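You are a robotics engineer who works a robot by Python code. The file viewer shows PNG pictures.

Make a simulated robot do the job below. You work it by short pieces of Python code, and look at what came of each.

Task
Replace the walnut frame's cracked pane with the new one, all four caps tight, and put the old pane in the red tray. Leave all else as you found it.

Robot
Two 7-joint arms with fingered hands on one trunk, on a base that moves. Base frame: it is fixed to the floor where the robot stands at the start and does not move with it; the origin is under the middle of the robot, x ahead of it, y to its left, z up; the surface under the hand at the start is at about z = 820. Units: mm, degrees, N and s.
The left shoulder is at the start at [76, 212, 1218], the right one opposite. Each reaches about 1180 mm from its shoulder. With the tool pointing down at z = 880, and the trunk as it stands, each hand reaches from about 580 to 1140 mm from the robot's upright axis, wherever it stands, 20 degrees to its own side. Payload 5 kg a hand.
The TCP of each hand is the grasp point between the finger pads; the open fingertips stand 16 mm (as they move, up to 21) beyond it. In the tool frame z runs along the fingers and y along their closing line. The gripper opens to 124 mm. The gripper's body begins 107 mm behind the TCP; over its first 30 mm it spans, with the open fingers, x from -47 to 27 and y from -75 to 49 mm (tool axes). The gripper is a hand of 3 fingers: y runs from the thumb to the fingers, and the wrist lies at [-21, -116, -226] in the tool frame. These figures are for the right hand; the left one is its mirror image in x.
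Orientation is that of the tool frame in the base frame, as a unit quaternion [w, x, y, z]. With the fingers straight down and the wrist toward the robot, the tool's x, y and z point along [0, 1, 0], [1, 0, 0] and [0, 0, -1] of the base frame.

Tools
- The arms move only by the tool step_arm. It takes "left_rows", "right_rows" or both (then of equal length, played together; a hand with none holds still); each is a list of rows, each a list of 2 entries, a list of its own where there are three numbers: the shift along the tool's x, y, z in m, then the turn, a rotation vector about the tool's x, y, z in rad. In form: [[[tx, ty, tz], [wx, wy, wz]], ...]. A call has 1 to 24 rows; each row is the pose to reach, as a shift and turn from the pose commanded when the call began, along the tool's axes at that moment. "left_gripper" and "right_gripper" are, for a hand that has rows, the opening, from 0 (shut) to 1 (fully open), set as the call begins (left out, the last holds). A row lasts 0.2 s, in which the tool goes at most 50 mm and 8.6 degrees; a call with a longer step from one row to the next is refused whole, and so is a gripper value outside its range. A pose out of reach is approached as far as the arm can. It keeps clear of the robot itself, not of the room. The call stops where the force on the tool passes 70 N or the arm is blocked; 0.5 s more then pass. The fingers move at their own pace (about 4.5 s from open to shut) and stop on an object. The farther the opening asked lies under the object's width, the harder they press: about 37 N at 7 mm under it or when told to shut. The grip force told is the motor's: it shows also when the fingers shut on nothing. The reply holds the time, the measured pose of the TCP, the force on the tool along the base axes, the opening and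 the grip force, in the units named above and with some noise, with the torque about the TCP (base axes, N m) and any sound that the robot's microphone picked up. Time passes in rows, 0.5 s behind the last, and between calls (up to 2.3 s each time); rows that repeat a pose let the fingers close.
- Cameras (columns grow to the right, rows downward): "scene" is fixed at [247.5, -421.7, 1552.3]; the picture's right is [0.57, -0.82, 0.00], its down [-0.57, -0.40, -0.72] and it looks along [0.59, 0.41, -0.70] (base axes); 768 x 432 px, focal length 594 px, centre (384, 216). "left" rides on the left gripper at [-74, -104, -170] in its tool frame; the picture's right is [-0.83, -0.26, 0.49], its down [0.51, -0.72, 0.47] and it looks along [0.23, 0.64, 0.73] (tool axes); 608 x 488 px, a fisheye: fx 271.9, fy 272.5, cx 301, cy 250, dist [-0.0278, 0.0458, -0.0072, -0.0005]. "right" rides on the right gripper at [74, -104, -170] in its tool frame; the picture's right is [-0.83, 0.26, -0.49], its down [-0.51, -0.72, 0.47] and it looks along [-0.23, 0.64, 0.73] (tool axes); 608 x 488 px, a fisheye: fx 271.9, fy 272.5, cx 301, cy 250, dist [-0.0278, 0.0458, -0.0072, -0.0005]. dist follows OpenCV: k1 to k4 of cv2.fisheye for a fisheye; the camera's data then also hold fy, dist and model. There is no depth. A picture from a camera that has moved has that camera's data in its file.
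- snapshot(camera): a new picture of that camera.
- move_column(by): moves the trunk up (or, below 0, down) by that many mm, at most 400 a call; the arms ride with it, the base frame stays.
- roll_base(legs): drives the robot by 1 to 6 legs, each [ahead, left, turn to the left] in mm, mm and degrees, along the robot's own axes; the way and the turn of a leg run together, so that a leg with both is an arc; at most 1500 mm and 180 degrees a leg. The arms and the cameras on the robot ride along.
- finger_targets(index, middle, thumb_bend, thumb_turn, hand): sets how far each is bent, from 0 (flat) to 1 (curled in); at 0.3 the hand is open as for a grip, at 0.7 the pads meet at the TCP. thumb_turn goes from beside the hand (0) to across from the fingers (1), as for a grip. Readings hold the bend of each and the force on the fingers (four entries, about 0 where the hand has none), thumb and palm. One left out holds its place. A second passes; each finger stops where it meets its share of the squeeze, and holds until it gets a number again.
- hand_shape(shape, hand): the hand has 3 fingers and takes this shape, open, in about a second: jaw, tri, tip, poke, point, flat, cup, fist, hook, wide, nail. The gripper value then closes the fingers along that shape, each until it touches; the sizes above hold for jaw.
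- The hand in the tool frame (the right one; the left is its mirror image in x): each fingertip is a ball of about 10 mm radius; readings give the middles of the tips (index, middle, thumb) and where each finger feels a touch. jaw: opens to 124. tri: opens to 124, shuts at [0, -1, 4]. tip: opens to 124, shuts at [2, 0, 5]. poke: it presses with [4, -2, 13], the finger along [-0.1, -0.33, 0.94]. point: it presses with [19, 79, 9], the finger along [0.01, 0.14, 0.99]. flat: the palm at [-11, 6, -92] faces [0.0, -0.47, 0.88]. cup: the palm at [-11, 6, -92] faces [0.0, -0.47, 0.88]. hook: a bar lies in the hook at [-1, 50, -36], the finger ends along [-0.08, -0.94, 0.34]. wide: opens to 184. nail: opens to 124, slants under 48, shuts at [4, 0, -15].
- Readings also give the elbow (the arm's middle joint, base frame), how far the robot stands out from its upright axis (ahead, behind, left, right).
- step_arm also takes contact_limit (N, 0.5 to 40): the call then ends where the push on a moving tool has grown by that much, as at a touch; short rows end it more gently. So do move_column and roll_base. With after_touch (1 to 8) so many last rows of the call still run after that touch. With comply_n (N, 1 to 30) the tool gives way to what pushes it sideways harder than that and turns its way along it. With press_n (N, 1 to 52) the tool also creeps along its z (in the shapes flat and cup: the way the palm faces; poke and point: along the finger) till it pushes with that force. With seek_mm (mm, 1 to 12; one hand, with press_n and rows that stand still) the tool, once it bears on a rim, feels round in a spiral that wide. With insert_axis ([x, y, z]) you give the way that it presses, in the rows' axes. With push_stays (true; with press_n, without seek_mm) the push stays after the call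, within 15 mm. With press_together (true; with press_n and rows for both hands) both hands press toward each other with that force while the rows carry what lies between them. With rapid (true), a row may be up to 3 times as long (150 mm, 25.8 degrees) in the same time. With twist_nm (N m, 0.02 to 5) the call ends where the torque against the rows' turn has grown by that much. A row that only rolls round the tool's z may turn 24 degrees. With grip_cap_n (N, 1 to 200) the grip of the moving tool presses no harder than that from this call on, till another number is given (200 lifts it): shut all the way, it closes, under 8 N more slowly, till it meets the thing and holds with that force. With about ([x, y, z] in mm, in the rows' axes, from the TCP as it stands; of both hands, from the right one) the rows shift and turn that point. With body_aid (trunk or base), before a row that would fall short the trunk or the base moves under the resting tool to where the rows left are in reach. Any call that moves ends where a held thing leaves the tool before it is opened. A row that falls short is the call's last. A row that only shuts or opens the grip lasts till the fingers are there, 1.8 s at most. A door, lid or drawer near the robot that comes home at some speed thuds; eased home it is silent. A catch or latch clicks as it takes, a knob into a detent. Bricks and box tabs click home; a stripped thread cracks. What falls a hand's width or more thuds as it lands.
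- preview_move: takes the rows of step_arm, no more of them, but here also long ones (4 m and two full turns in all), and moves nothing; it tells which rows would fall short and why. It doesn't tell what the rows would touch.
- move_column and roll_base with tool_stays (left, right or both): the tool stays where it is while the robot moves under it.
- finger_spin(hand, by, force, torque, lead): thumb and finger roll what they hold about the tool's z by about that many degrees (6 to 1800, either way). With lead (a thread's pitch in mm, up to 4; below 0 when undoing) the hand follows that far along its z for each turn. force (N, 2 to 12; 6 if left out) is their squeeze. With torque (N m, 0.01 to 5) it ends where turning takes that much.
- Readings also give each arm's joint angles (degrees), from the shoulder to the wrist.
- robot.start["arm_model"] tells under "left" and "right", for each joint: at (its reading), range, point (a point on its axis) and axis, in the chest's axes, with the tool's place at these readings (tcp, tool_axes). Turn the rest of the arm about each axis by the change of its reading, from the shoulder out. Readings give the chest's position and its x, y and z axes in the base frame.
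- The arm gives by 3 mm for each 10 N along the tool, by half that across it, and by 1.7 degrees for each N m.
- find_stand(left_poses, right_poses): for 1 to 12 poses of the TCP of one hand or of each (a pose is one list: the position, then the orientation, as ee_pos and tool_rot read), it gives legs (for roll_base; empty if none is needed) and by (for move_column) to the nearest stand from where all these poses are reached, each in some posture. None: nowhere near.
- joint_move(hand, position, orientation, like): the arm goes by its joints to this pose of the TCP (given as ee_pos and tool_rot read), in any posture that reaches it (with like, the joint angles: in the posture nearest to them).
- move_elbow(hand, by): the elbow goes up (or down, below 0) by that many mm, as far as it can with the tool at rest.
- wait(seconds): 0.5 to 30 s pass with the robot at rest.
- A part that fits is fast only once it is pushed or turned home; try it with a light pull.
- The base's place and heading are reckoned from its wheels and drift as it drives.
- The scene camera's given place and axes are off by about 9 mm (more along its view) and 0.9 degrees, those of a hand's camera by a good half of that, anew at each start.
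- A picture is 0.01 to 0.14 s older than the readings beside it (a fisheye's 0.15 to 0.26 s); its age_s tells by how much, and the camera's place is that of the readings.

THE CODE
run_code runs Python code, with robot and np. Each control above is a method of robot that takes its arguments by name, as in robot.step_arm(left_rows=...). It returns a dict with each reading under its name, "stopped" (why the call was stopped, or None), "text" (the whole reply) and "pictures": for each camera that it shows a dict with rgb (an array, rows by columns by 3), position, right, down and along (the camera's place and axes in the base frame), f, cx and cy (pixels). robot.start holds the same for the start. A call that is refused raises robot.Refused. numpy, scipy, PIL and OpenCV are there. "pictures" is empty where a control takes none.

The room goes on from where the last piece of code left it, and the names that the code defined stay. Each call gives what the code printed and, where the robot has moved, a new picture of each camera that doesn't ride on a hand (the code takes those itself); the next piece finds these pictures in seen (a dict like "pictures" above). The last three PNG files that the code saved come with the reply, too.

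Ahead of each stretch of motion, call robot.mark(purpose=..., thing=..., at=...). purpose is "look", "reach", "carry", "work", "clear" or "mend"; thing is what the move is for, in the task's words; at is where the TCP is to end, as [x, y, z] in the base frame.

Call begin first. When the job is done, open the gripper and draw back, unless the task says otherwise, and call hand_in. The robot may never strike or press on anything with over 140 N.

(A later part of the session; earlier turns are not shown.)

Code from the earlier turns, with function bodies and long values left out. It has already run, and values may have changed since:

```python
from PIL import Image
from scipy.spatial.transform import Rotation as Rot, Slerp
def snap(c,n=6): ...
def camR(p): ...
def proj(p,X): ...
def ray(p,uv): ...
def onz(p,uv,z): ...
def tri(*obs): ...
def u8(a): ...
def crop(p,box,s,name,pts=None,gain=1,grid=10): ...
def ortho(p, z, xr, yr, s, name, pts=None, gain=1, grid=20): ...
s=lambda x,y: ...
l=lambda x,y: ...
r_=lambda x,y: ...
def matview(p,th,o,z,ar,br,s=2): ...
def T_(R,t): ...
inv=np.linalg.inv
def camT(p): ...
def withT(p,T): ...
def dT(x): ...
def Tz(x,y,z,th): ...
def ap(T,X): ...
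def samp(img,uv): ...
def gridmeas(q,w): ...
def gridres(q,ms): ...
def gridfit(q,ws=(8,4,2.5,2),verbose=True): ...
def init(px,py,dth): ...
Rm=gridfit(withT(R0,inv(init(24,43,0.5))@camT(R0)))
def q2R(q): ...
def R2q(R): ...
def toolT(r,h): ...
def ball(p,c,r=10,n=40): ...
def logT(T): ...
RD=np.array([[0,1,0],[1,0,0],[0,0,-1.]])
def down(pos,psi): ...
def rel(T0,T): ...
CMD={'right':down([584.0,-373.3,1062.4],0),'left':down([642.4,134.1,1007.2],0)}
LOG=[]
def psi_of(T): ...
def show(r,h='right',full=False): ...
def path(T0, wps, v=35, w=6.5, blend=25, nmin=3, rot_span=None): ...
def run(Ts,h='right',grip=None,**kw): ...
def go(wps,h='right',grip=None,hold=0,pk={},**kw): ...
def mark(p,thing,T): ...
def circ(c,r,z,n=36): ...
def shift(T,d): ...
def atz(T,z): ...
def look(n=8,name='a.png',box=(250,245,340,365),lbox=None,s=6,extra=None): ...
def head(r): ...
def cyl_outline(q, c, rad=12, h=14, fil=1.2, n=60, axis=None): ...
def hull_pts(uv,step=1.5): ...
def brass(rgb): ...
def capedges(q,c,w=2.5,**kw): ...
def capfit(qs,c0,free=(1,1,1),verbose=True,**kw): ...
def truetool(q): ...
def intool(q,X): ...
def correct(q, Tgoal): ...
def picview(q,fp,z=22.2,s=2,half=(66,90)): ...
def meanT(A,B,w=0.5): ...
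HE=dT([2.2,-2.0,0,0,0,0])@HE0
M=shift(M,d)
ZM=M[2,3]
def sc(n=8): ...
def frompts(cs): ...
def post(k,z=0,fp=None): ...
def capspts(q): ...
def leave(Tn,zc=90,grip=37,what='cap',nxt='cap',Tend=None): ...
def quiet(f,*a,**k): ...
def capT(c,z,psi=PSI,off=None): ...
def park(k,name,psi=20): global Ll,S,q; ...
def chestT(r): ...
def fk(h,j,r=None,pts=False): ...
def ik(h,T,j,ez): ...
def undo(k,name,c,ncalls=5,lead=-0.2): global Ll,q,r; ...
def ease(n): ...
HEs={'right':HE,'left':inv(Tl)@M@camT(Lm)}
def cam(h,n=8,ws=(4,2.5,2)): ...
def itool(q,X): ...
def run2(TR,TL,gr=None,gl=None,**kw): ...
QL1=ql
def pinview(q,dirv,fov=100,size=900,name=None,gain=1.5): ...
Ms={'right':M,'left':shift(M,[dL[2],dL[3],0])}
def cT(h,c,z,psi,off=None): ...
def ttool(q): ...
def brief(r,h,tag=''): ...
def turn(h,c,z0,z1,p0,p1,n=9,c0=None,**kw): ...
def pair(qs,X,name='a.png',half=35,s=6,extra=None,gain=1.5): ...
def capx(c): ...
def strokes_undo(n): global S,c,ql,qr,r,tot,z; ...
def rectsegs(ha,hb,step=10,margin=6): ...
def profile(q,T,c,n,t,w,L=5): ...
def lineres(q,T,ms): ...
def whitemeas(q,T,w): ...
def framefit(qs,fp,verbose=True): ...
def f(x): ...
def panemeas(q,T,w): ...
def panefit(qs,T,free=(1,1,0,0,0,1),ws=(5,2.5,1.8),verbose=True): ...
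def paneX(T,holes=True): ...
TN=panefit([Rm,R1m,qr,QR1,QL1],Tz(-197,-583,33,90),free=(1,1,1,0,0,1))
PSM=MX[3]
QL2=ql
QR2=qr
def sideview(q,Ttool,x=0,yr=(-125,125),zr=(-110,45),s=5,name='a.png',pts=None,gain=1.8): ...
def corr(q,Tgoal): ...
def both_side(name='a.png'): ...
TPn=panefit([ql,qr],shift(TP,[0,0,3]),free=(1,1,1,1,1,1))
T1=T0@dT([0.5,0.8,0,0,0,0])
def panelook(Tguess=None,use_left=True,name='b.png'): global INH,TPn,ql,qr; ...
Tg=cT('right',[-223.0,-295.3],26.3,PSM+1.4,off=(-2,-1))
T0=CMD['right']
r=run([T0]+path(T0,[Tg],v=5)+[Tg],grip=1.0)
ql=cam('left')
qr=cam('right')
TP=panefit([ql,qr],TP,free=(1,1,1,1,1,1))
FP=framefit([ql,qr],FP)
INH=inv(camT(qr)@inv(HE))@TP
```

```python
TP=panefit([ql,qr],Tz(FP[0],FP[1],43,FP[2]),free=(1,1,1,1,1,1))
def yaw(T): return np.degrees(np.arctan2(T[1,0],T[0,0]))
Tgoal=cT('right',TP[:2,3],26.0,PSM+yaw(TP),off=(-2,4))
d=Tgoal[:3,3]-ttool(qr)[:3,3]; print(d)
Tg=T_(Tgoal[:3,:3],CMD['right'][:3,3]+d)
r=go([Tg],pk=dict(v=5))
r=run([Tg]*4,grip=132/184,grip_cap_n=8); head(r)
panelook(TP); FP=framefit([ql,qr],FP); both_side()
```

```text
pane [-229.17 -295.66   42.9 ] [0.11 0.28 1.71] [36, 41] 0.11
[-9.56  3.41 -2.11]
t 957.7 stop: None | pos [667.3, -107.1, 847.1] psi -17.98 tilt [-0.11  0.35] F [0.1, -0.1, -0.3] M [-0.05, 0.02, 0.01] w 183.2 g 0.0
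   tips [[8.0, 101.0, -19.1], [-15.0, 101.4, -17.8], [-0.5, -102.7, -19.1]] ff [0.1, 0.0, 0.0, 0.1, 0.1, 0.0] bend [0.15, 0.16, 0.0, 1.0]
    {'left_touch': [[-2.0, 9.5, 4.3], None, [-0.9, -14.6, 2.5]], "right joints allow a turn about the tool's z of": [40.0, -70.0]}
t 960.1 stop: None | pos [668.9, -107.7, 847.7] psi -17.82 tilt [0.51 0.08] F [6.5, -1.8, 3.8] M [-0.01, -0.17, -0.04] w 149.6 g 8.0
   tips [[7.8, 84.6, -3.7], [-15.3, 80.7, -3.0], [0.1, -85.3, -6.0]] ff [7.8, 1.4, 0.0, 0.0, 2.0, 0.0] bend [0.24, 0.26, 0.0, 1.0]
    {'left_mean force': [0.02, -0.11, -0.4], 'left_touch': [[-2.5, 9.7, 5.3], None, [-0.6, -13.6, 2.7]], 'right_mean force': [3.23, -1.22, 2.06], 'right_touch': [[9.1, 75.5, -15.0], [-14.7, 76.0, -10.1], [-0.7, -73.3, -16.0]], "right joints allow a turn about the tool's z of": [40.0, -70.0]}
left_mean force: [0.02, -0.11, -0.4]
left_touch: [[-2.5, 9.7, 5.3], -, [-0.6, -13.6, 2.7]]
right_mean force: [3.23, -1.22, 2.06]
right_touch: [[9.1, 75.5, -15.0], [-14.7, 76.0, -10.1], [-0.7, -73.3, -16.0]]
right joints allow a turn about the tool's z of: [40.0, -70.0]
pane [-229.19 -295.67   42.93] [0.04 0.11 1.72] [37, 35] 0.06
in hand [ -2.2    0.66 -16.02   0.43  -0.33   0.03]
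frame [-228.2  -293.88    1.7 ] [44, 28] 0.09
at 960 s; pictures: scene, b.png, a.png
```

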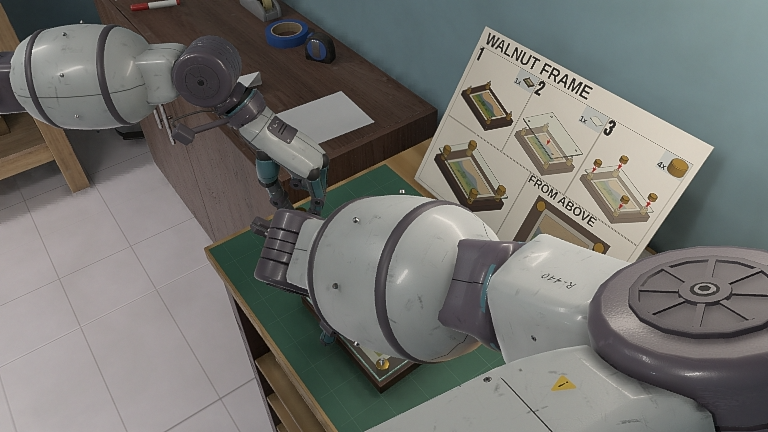

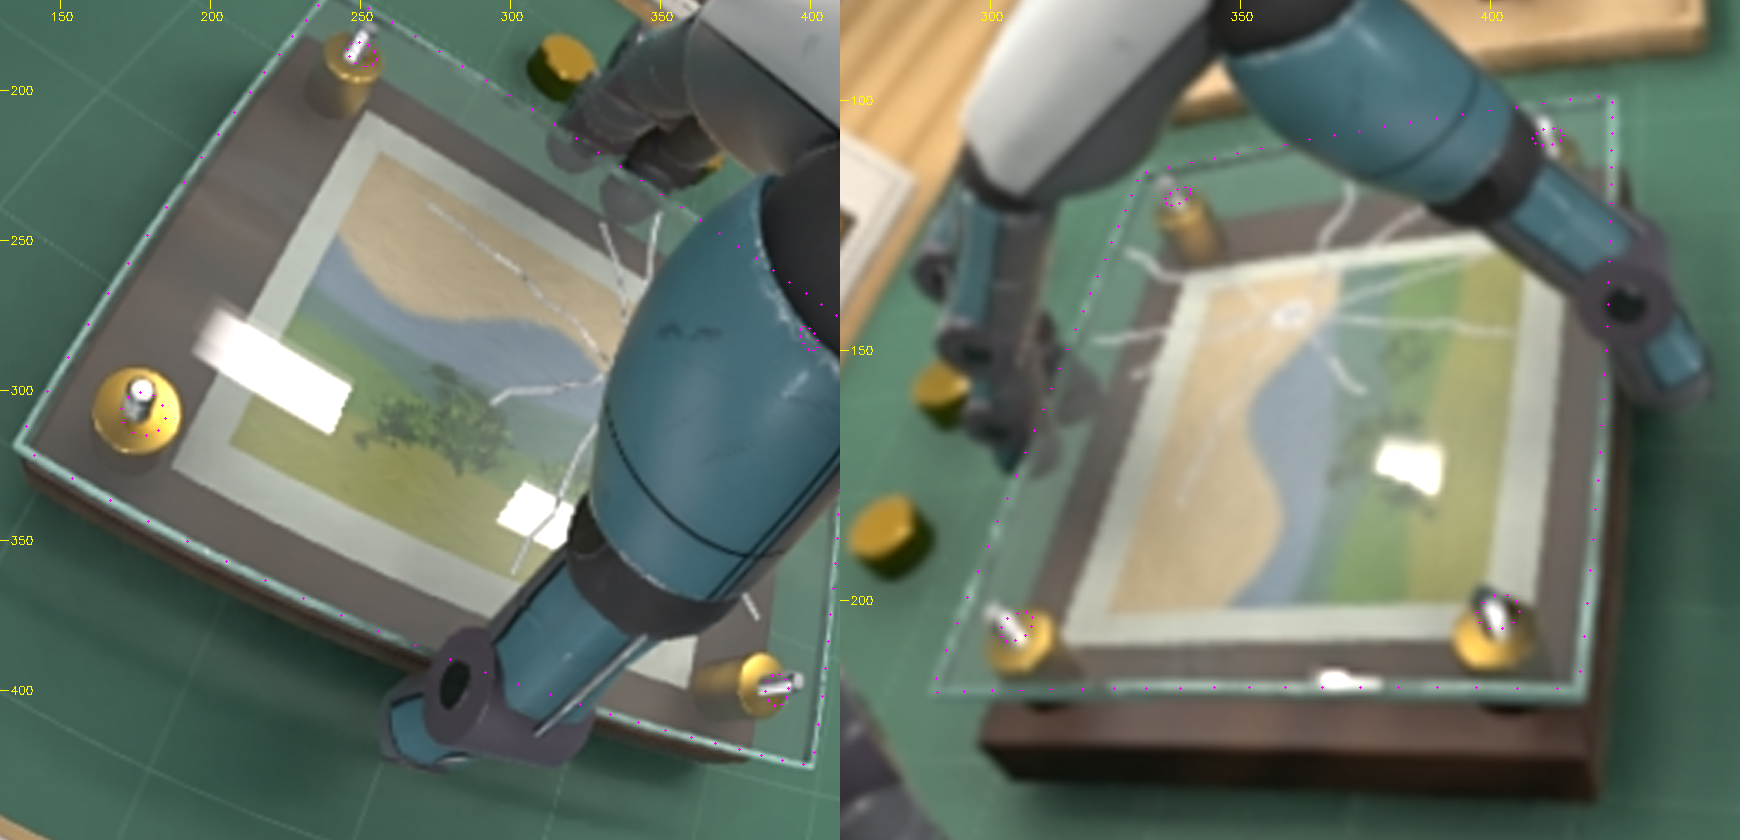

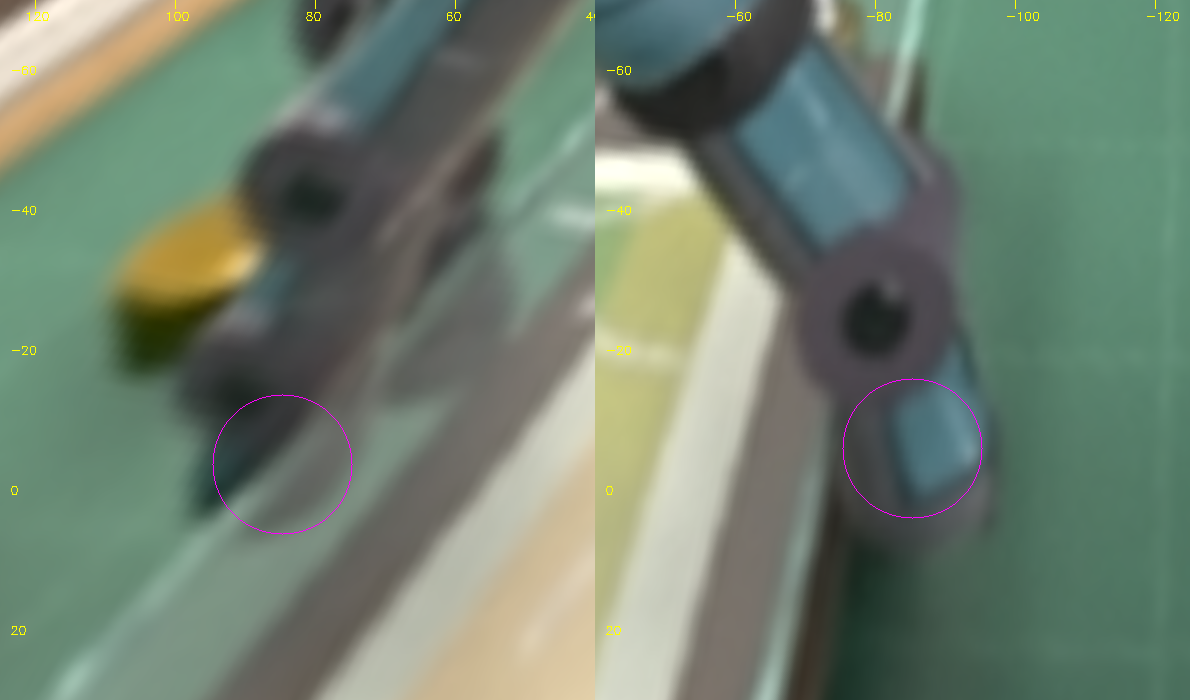

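```python
mark('carry','cracked pane',ap(M,[-190,-860,5]))
T0=CMD['right']
r=run([T0@dT([0,y,-z_,0,0,0]) for y,z_ in ((1,1),(2,2.5),(2.5,4),(2.5,5),(2.5,5),(2.5,5))]); head(r)
panelook(); FP=framefit([ql,qr],FP); both_side()
```

```text
t 961.4 stop: None | pos [668.3, -108.6, 850.7] psi -17.66 tilt [0.12 0.23] F [2.9, 0.0, -2.1] M [0.05, 0.01, -0.03] w 148.6 g 7.9
   tips [[8.7, 83.5, -3.8], [-15.3, 80.7, -3.0], [-0.2, -84.9, -6.3]] ff [7.2, 1.5, 0.0, 0.0, 5.0, 0.0] bend [0.25, 0.26, 0.0, 1.0]
    {'left_mean force': [0.13, 0.03, -0.63], 'left_touch': [[-1.9, 9.8, 5.2], None, [-1.0, -14.7, 3.5]], 'right_mean force': [2.81, -0.43, -1.76], 'right_touch': [[8.8, 74.9, -12.7], [-14.8, 75.5, -9.4], [0.0, -74.9, -15.2]], "right joints allow a turn about the tool's z of": [40.0, -70.0]}
left_mean force: [0.13, 0.03, -0.63]
left_touch: [[-1.9, 9.8, 5.2], -, [-1.0, -14.7, 3.5]]
right_mean force: [2.81, -0.43, -1.76]
right_touch: [[8.8, 74.9, -12.7], [-14.8, 75.5, -9.4], [0.0, -74.9, -15.2]]
right joints allow a turn about the tool's z of: [40.0, -70.0]
pane [-229.72 -295.8    43.6 ] [-0.07  0.5   1.72] [36, 35] 0.1
in hand [ -1.77  -0.21 -14.49   0.44  -0.35   0.13]
frame [-228.73 -293.98    1.7 ] [44, 28] 0.09
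at 961 s; pictures: scene, b.png, a.png
```

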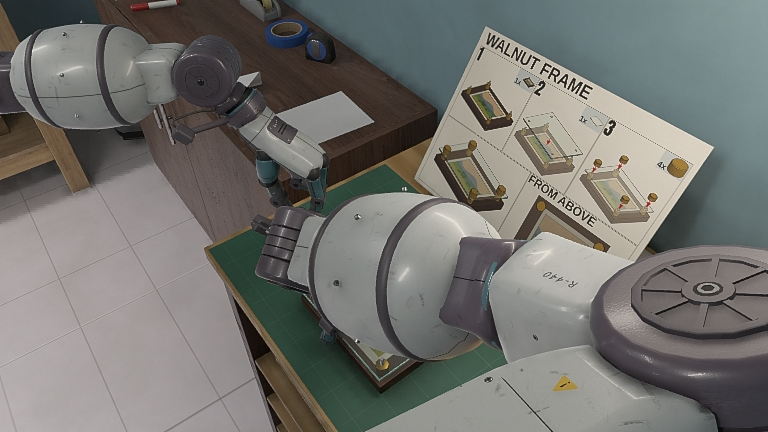

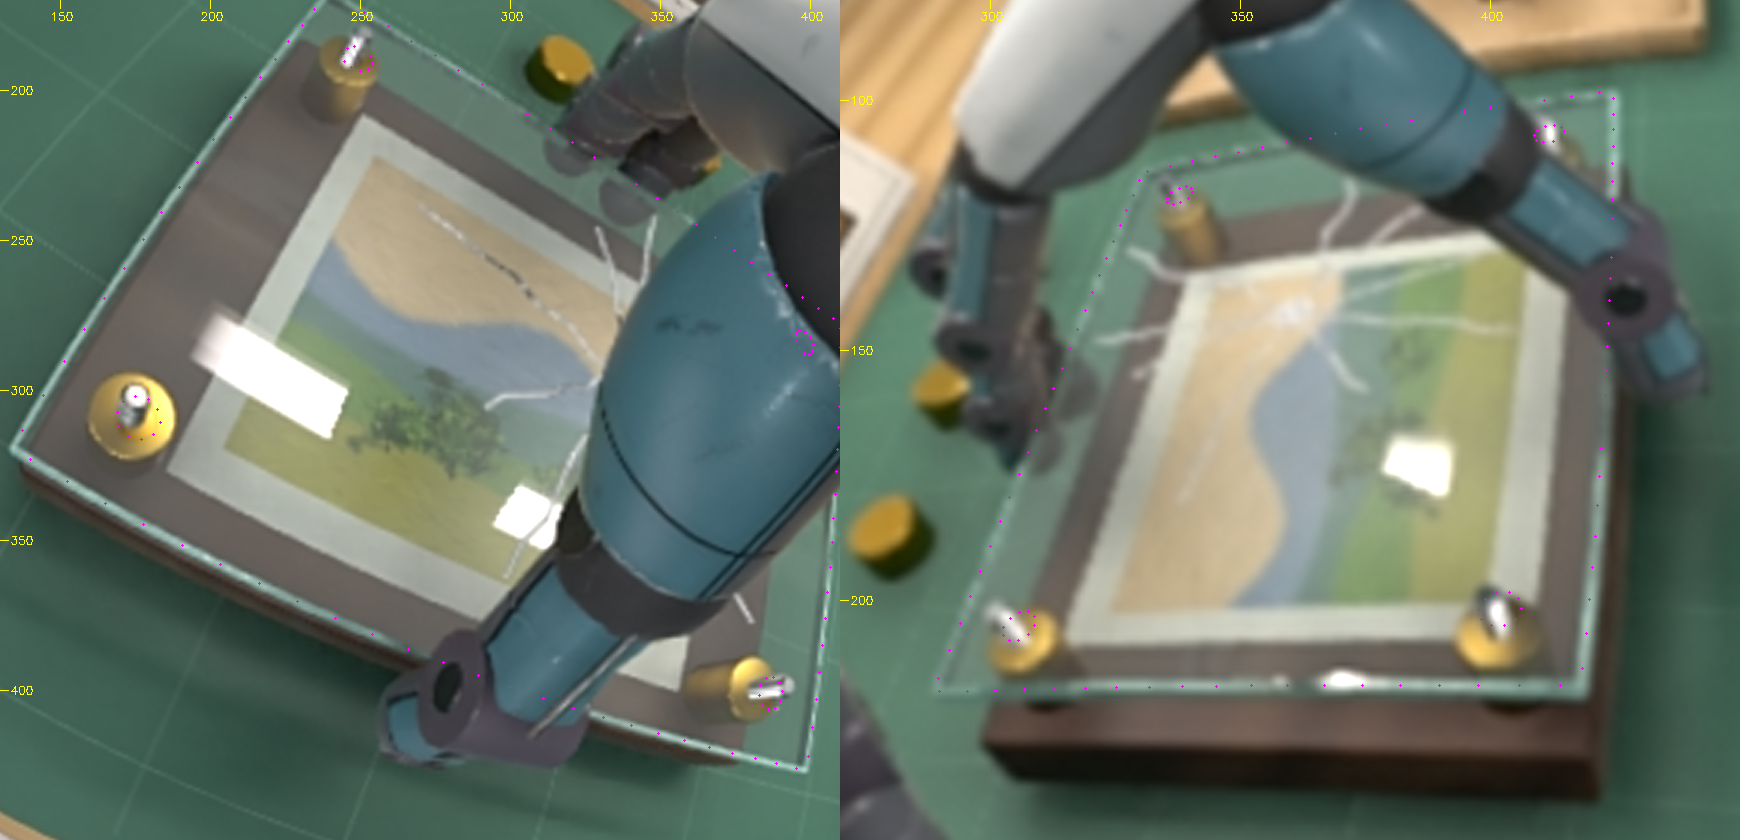

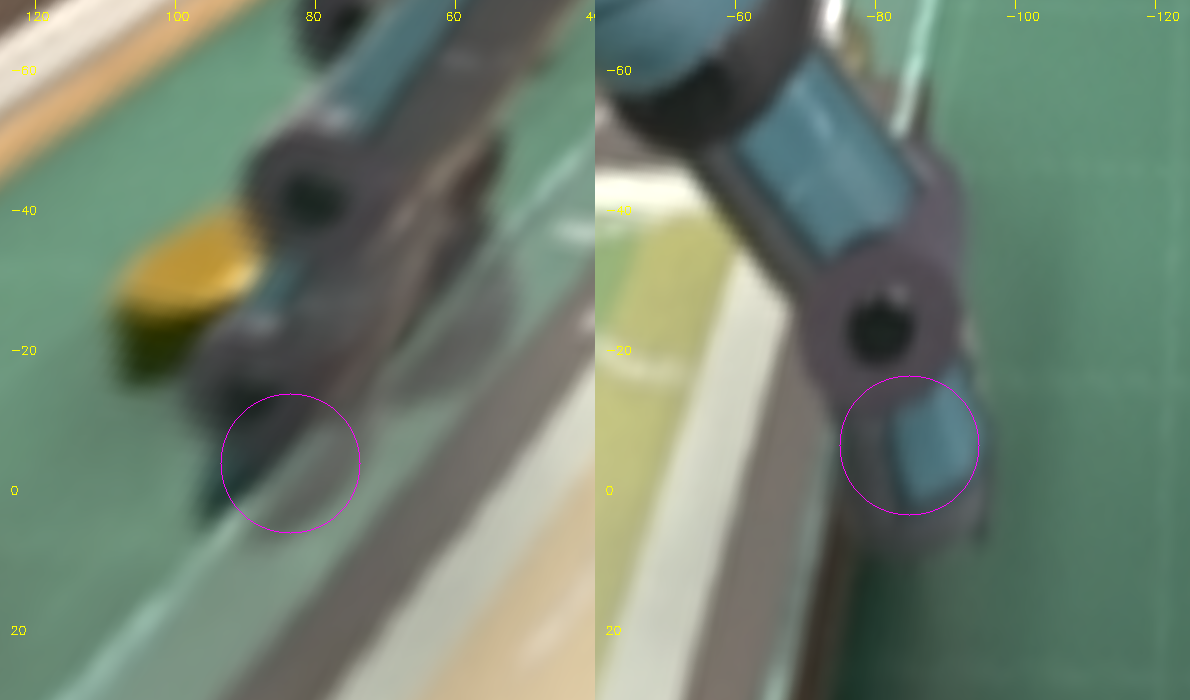

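```python
T0=CMD['right']
r=run([T0@dT([x,y,-z_,0,0,0]) for x,y,z_ in ((0.5,1.2,1),(1,2.2,3),(1,2.7,6),(1,2.7,10),(1,2.7,14),(1,2.7,17),(1,2.7,18),(1,2.7,18))]); head(r)
panelook(); FP=framefit([ql,qr],FP); both_side()
```

```text
t 963.1 stop: None | pos [671.6, -108.3, 871.2] psi -17.50 tilt [-0.04  0.25] F [-0.3, -0.1, -1.9] M [-0.01, 0.0, -0.01] w 148.6 g 8.1
   tips [[9.4, 83.4, -2.9], [-15.9, 79.2, -2.3], [-0.2, -84.9, -6.3]] ff [6.9, 0.8, 0.0, 0.0, 7.5, 0.0] bend [0.25, 0.27, 0.0, 1.0]
    {'left_touch': [[-2.1, 10.8, 4.7], None, [-0.8, -14.1, 3.2]], 'right_touch': [[9.3, 75.1, -13.2], [-15.4, 75.4, -10.0], [0.0, -74.6, -14.5]], "right joints allow a turn about the tool's z of": [40.0, -70.0]}
left_touch: [[-2.1, 10.8, 4.7], -, [-0.8, -14.1, 3.2]]
right_touch: [[9.3, 75.1, -13.2], [-15.4, 75.4, -10.0], [0.0, -74.6, -14.5]]
right joints allow a turn about the tool's z of: [40.0, -70.0]
pane [-227.76 -294.39   62.49] [-2.47  1.22  1.84] [40, 29] 0.21
in hand [ -1.79  -0.68 -14.     1.1   -2.76   0.03]
frame [-228.71 -293.94    1.69] [44, 30] 0.07
at 963 s; pictures: scene, b.png, a.png
```

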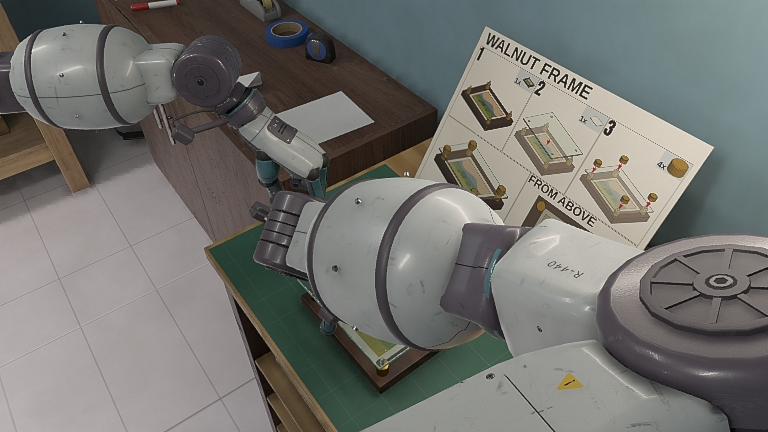

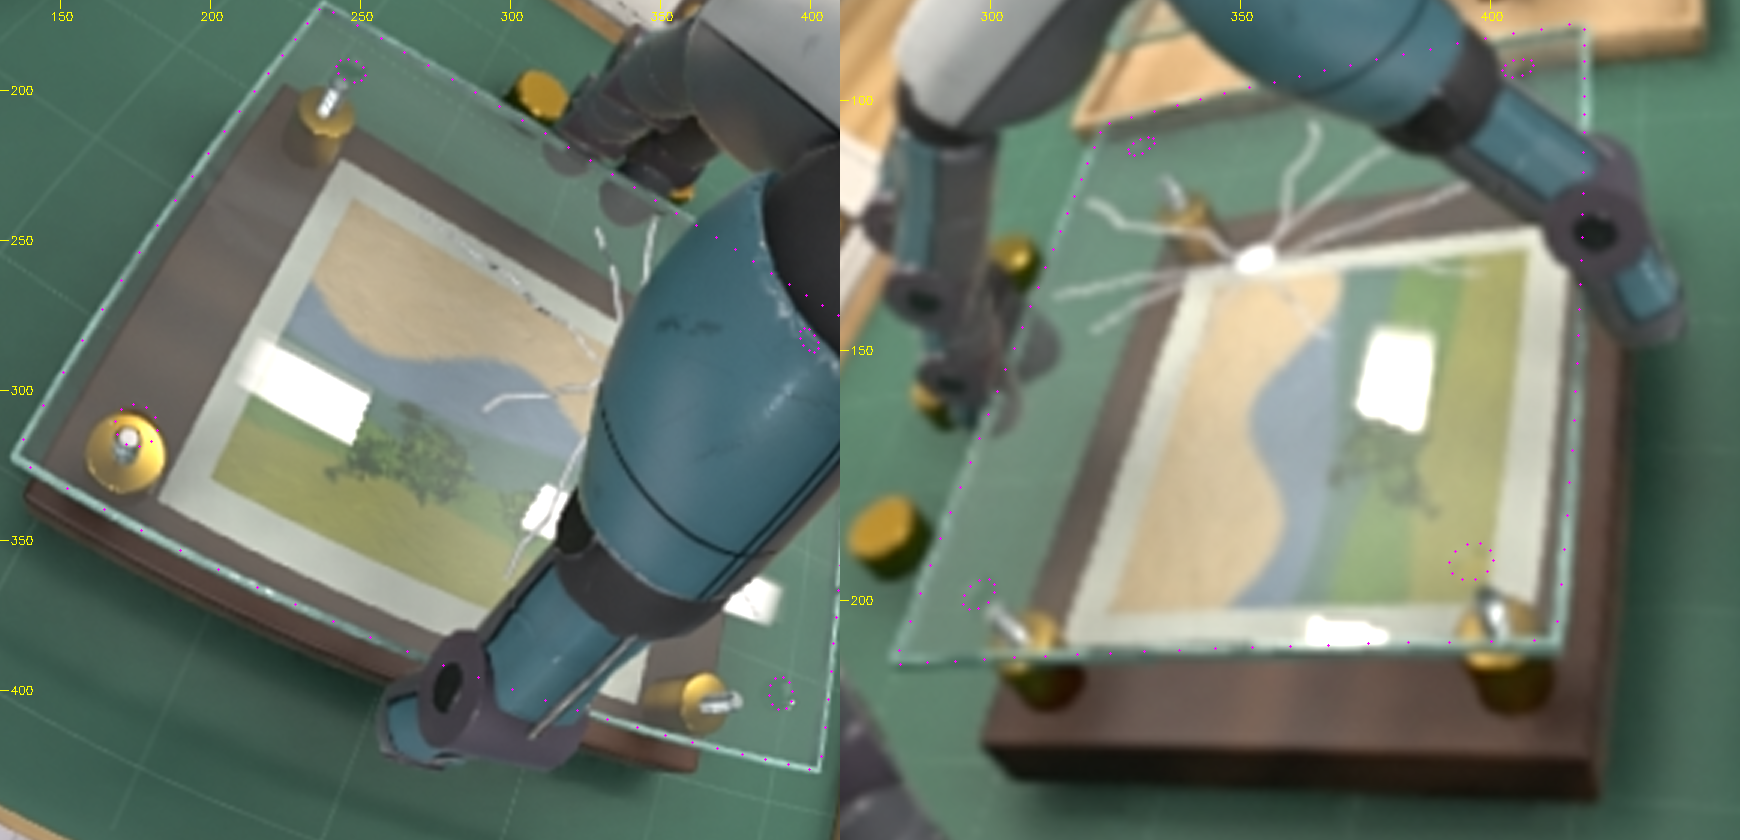

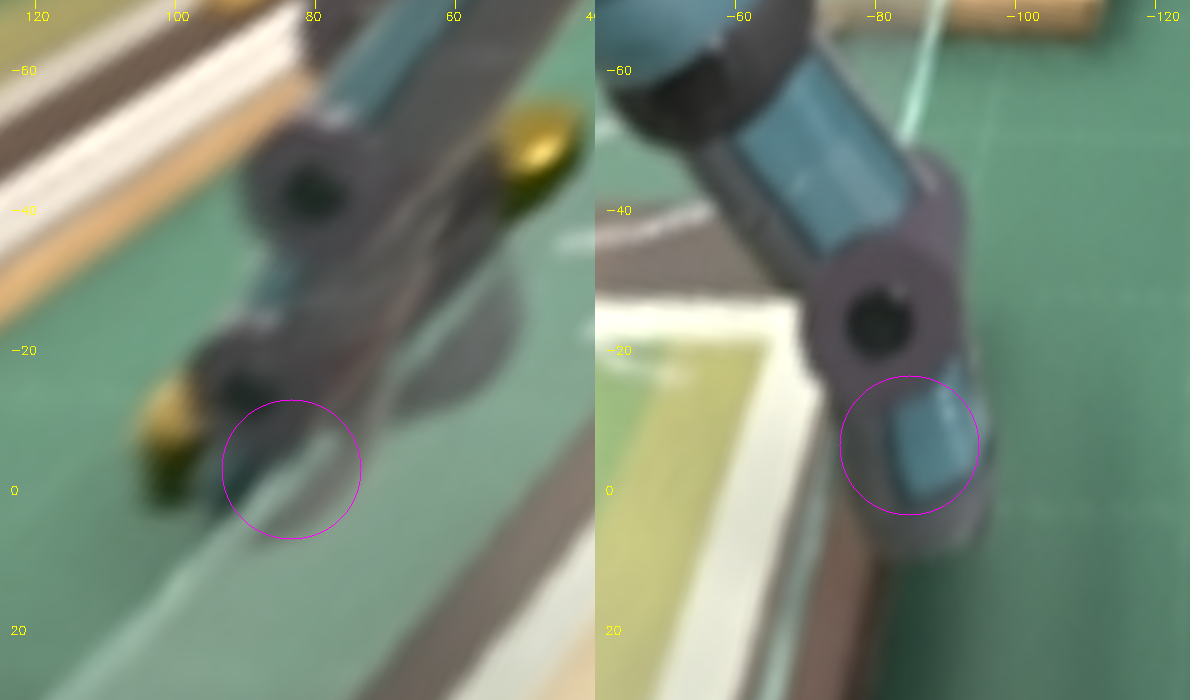

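```python
print('NL top',tri((Rm,(291.5,451.5)),(QL1,(251.7,115.4))))
print('FR top',tri((Rm,(425.5,420)),(QL1,(193.6,128.9))))
print('FR bot',tri((Rm,(416.5,420.5)),(QL1,(198.3,132.9))))
print('NR top',tri((QL2,(421.5,5.5)),(QL1,(242.6,91)),(QR2,(535,448))))
# duct and wall, from the left camera
def onb(q,uv,b): d=ray(q,uv); return q['position']+d*(b-q['position'][1])/d[1]
for q_,fl,tf,tb in ((QL2,(540,194),(530,81),(528,66)),(QL1,(455,172),(410,83),(404,73))):
    X=onz(q_,fl,-ZM); Y=onb(q_,tf,X[1]); print(X,Y,onz(q_,tb,Y[2]))
for x in LOG[::6]: print(ap(inv(M),x['right_ee_pos']).round(),round(psi_of(toolT(x,'right'))),x['right_joint angles'],ap(inv(M),x['right_elbow']).round())
ortho(Rm,30,(-320,-60),(-1060,-700),3.5,'a.png',gain=1.4)
crop(QL2,(430,0,608,230),4,'b.png',gain=2)
pv=robot.preview_move(right_rows=[rel(CMD['right'],cT('right',(-190,-880),z_,PSM,off=(0,0))) for z_ in (90,10)]); print(pv.keys(),pv['text'])
```

```text
NL top (array([-284.93, -745.58,   26.68]), [np.float64(0.1), np.float64(0.1)])
FR top (array([ -80.03, -995.36,   29.83]), [np.float64(0.7), np.float64(0.7)])
FR bot (array([ -83.13, -989.97,    9.21]), [np.float64(1.1), np.float64(1.1)])
NR top (array([ -277.14, -1094.02,     3.18]), [np.float64(2.1), np.float64(1.1), np.float64(2.2)])
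[-707.48 -950.34 -821.65] [-591.01 -950.34 -246.57] [ -610.76 -1059.58  -246.57]
[-938.19 -938.31 -821.65] [-801.61 -938.31 -242.6 ] [ -837.41 -1027.32  -242.6 ]
[-222. -571.  241.] 0 [24.4, 123.5, -2.7, 132.4, 75.1, -37.9, 62.0] [-570. -946.  654.]
[-278. -374.   61.] 26 [-31.7, 126.2, 37.9, 132.0, 41.6, -39.1, 75.2] [-374. -849.  522.]
[ -72. -403.   24.] 26 [-35.2, 134.3, 33.1, 101.5, 70.5, -17.6, 44.7] [-337. -789.  519.]
[-159. -375.   57.] 10 [-33.1, 132.1, 39.0, 118.5, 47.8, -40.5, 82.6] [-350. -804.  529.]
[-161. -378.   67.] 20 [-30.7, 130.9, 36.5, 116.9, 54.1, -31.1, 68.4] [-355. -816.  541.]
[-165. -212.   59.] 15 [-48.7, 144.1, 59.6, 108.7, 52.5, -49.2, 77.2] [-291. -695.  468.]
[-165. -213.   61.] 30 [-60.8, 138.0, 75.2, 106.8, 58.4, -47.8, 49.0] [-300. -739.  394.]
[-168. -214.   61.] 60 [-58.9, 138.4, 73.4, 99.4, 91.6, -38.2, -3.9] [-302. -734.  404.]
[-167. -212.   63.] 100 [-60.1, 144.5, 74.5, 84.7, 127.4, -55.1, -66.6] [-284. -685.  395.]
[-168. -211.   62.] 100 [-61.0, 144.3, 76.1, 84.6, 126.2, -55.9, -66.2] [-287. -688.  389.]
[ -74. -275.   14.] 40 [-48.3, 140.8, 51.3, 92.8, 88.0, -22.9, 16.7] [-295. -723.  459.]
[-169. -438.  115.] 20 [-29.5, 116.4, 44.4, 121.3, 63.8, -39.8, 49.8] [-412. -912.  498.]
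[-169. -439.  116.] 20 [-29.5, 116.4, 44.4, 121.3, 63.9, -39.8, 49.7] [-413. -909.  498.]
[-170. -441.  116.] 20 [-29.5, 116.4, 44.4, 121.3, 63.9, -39.7, 49.7] [-415. -910.  499.]
[-170. -441.  116.] 20 [-29.5, 116.4, 44.4, 121.3, 63.9, -39.8, 49.7] [-415. -911.  496.]
[-169. -439.  116.] 20 [-29.6, 116.4, 44.4, 121.3, 63.8, -39.7, 49.8] [-416. -907.  498.]
[-169. -439.  116.] 20 [-29.5, 116.4, 44.4, 121.3, 63.8, -39.7, 49.8] [-414. -910.  494.]
[-222. -294.   28.] -18 [-49.2, 142.6, 56.4, 121.0, 46.7, -73.9, 114.7] [-293. -708.  460.]
dict_keys(['stopped', 'text', 'every row is in reach', 'right fingertips at the last pose, as now bent (base frame)', 'pictures']) every row is in reach
right fingertips at the last pose, as now bent (base frame): [[593.0, -694.0, 832.0], [581.0, -715.0, 831.0], [430.0, -646.0, 835.0]]
at 963 s; pictures: scene, a.png, b.png
```

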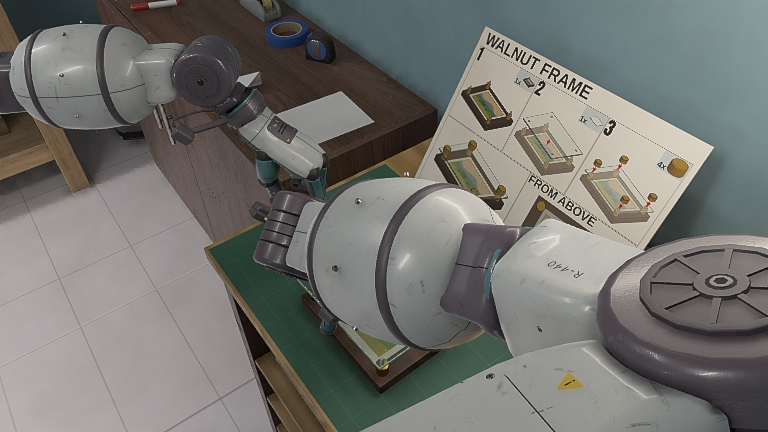

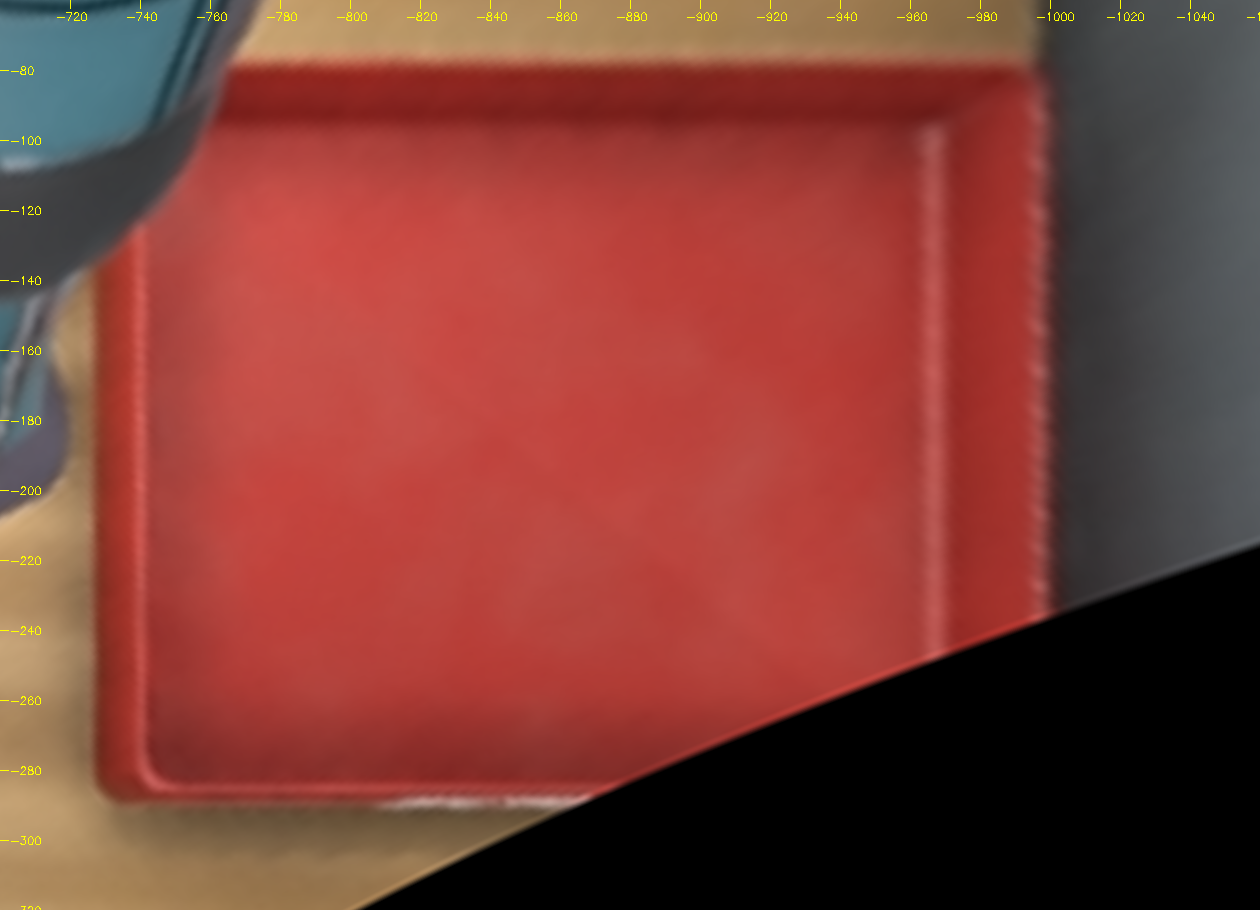

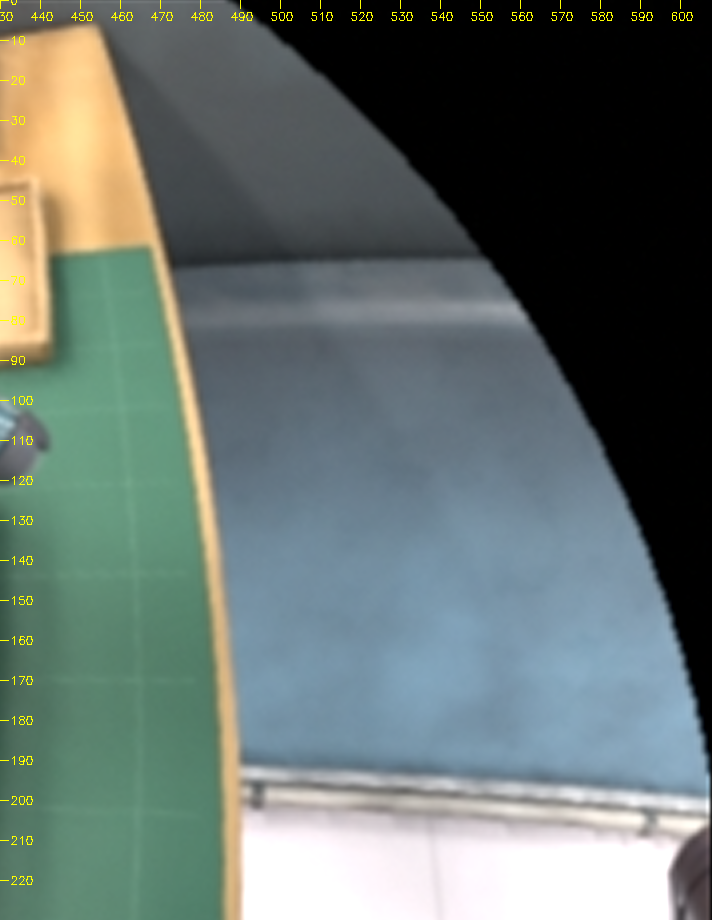

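```python
r=go([atz(CMD['right'],ZM+80)],pk=dict(v=12))
r=robot.roll_base(legs=[[52,151,0]],tool_stays='both'); show(r); show(r,'left'); head(r)
print(r['robot x, y, heading'],r['right_joint angles'],ap(inv(M),r['right_elbow']),r['left_joint angles'],r['left_elbow'],r['chest position'])
qr=cam('right',ws=(10,5,2.5,2)); ql=cam('left',ws=(10,5,2.5,2))
for q_ in (qr,ql):
    h_=q_['h']; Mn=toolT(r,h_)@HEs[h_]@inv(camT(q_)); print(h_,len(q_['ms']),np.sqrt(np.diag(q_['cov'])),toolT(r,h_)[:3,3]-ttool(q_)[:3,3],Rot.from_matrix(Mn[:3,:3]).as_euler('xyz',degrees=True),logT(inv(CMD[h_])@toolT(r,h_)))
TPn=panefit([qr,ql],camT(qr)@inv(HE)@INH,free=(1,1,1,1,1,1)); INH=inv(camT(qr)@inv(HE))@TPn; print('in hand',logT(INH@T_(RD,[0,0,0])))
crop(qr,(0,0,608,488),2,'a.png',proj(qr,paneX(TPn)),grid=50,gain=1.2)
```

```text
t 964.6 stop: None | pos [669.6, -109.0, 903.8] psi -17.57 tilt [0.12 0.23] F [-0.6, 0.1, -0.8] M [-0.01, 0.02, 0.01] w 148.6 g 7.7
   tips [[8.9, 83.3, -3.1], [-15.9, 79.2, -2.3], [-0.2, -84.9, -6.3]] ff [6.8, 1.0, 0.0, 0.0, 7.5, 0.0] bend [0.25, 0.27, 0.0, 1.0]
    {'left_touch': [[-2.7, 11.3, 5.2], None, [-1.4, -15.0, 3.0]], 'right_touch': [[9.0, 74.6, -13.3], [-15.2, 75.4, -10.3], [-0.2, -75.2, -14.8]], "right joints allow a turn about the tool's z of": [40.0, -70.0]}
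t 968.7 stop: None | pos [667.7, -108.9, 902.8] psi -17.73 tilt [0.02 0.16] F [-0.3, 0.2, -1.3] M [0.03, 0.01, 0.03] w 147.3 g 8.3
   tips [[8.6, 84.1, -2.7], [-16.0, 79.9, -0.9], [0.3, -85.6, -4.9]] ff [6.0, 1.1, 0.1, 0.0, 7.0, 0.1] bend [0.25, 0.27, 0.0, 1.0]
    {'left_touch': [[-2.3, 10.7, 4.1], None, [-0.8, -14.4, 2.8]], 'right_touch': [[9.1, 74.7, -12.5], [-14.2, 74.7, -9.1], [0.3, -74.7, -14.1]]}
t 968.7 stop: None | pos [728.5, 78.7, 906.2] psi -70.08 tilt [ 0.15 -0.21] F [-0.3, -0.7, -0.4] M [-0.01, 0.0, 0.03] w 19.7 g 7.6
   tips [[-2.7, 18.9, 5.0], [11.6, -2.8, -71.4], [-0.2, -21.9, 3.1]] ff [6.8, 0.0, 0.0, 0.0, 6.7, 0.0] bend [0.64, 1.0, 0.62, 1.0]
    {'left_touch': [[-2.3, 10.7, 4.1], None, [-0.8, -14.4, 2.8]], 'right_touch': [[9.1, 74.7, -12.5], [-14.2, 74.7, -9.1], [0.3, -74.7, -14.1]]}
left_touch: [[-2.3, 10.7, 4.1], -, [-0.8, -14.4, 2.8]]
right_touch: [[9.1, 74.7, -12.5], [-14.2, 74.7, -9.1], [0.3, -74.7, -14.1]]
[49.1, 154.7, -0.1] [-39.5, 119.0, 50.9, 132.7, 44.8, -70.9, 101.0] [-391.54 -728.34  476.55] [103.4, 34.1, -81.9, 106.3, 76.7, -55.9, 1.4] [531.0, 600.5, 1115.2] [110.2, 154.0, 1230.4]
right 124 [0.14 0.1  0.06 0.02 0.03 0.01] [ 0.72  1.1  -1.66] [ -0.09  -0.09 -19.36] [-1.48 -3.16 -1.15  0.02  0.16  0.05]
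left 75 [0.16 0.14 0.07 0.03 0.03 0.02] [1.22 0.74 1.39] [ -0.23  -0.03 -19.27] [ 1.13  1.68 -1.15 -0.25  0.07  0.08]
pane [-230.93 -296.87   96.3 ] [-1.42  0.71  1.51] [41, 35] 0.21
in hand [ -1.86  -0.54 -13.49   0.6   -1.68   0.11]
at 969 s; pictures: scene, a.png
```

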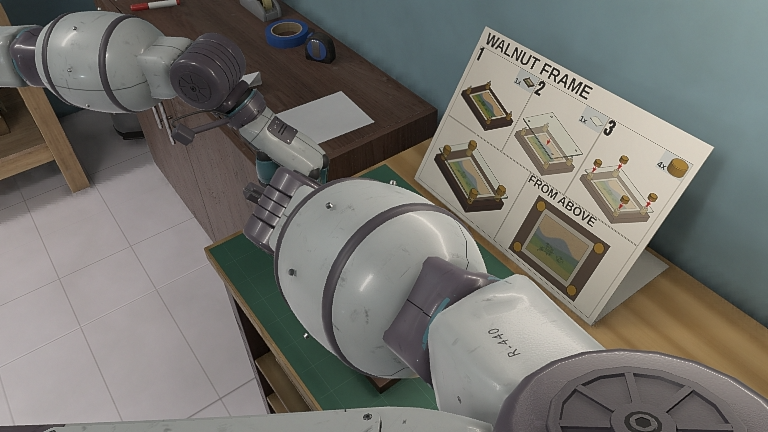

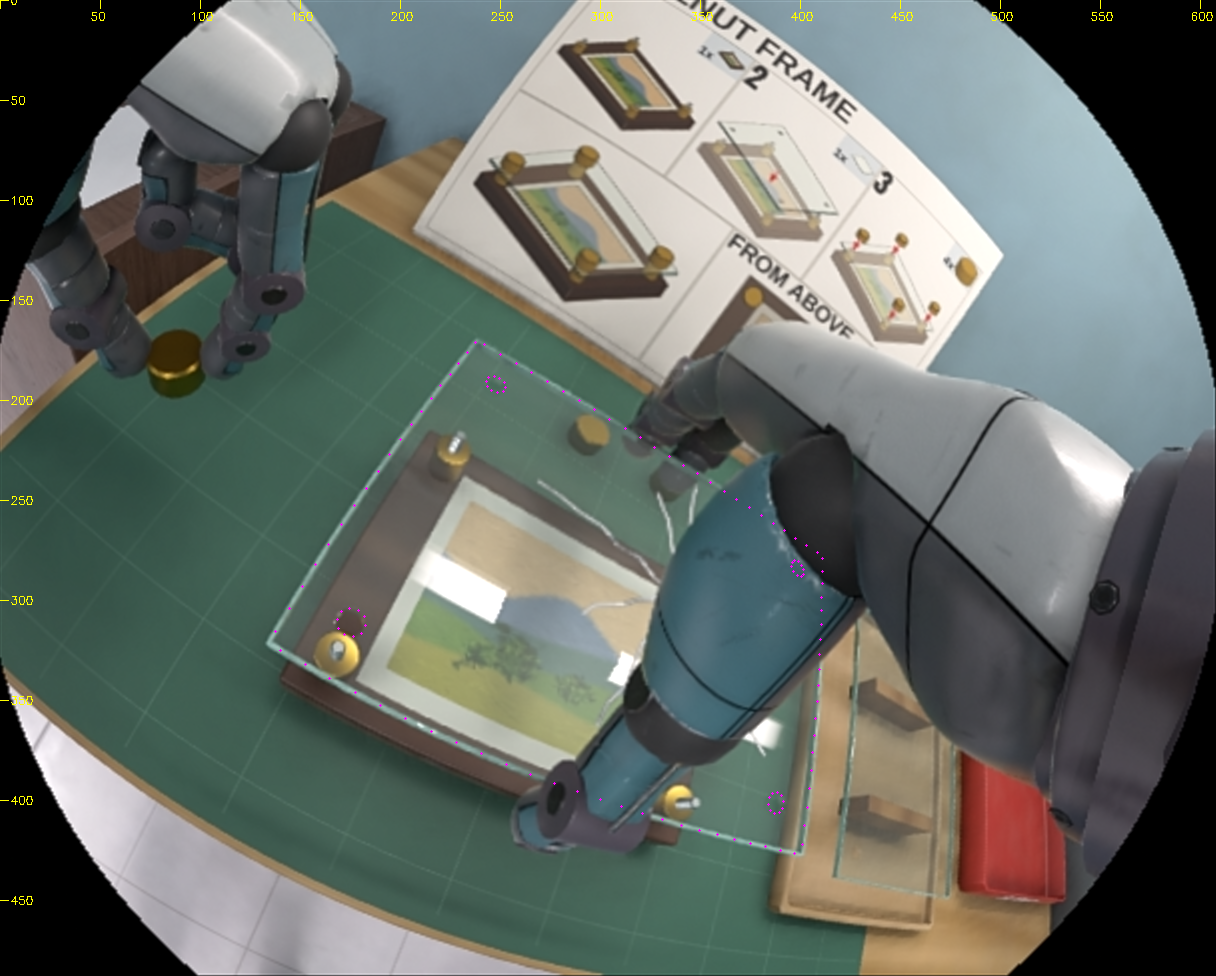

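```python
for h_ in Ms: Ms[h_]=shift(Ms[h_],[0.8,0.8,0]); CMD[h_]=toolT(r,h_)
Tt=cT('right',(-180,-870),55,PSM,off=(-2,0.5))
print(robot.preview_move(right_rows=[rel(CMD['right'],T) for T in (atz(Tt,ZM+82),atz(Tt,ZM+10))])['text'])
mark('carry','cracked pane',atz(Tt,ZM+11))
Ts=path(CMD['right'],[atz(Tt,ZM+82),Tt],v=33,blend=40); print(len(Ts))
r=run(Ts+[Ts[-1]]*2); print(r['right_joint angles'],ap(inv(M),r['right_elbow']))
p=snap('right',8); qr=withT(p,inv(Ms['right'])@toolT(r,'right')@HE); qr['h']='right'
def rectX(a0,a1,b0,b1,z): return ap(Tz((a0+a1)/2,(b0+b1)/2,z,0),[c for c,n,t in rectsegs(abs(a1-a0)/2,abs(b1-b0)/2,8,0)])
crop(qr,(0,100,608,488),2.5,'a.png',proj(qr,np.vstack([rectX(-77.7,-282.3,-745,-1000,25),paneX(TN),paneX(camT(qr)@inv(HE)@INH)])),grid=50,gain=1.4)
```

```text
every row is in reach
right fingertips at the last pose, as now bent (base frame): [[607.0, -687.0, 835.0], [595.0, -708.0, 833.0], [445.0, -638.0, 837.0]]
22
t 973.6 stop: None | pos [527.1, -666.5, 876.3] psi -19.38 tilt [-0.19 -0.13] F [-0.5, 0.0, -1.7] M [0.0, 0.01, 0.01] w 147.7 g 8.4
   tips [[8.6, 84.1, -2.7], [-14.8, 80.0, -1.3], [0.3, -85.6, -4.9]] ff [6.6, 1.2, 0.0, 0.0, 7.8, 0.1] bend [0.25, 0.27, 0.0, 1.0]
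    {'left_mean force': [-0.28, 0.08, -0.47], 'left_touch': [[-2.3, 10.8, 4.8], None, [-0.6, -13.8, 3.5]], 'right_mean force': [0.36, -0.12, -1.32], 'right_touch': [[9.2, 75.0, -12.0], [-14.2, 74.5, -8.5], [-1.3, -74.4, -15.3]], "right joints allow a turn about the tool's z of": [170.0, -170.0]}
[-30.6, 66.0, 58.9, 96.6, 73.7, -52.2, 6.7] [-734.74 -893.92  297.15]
at 974 s; pictures: scene, a.png
```

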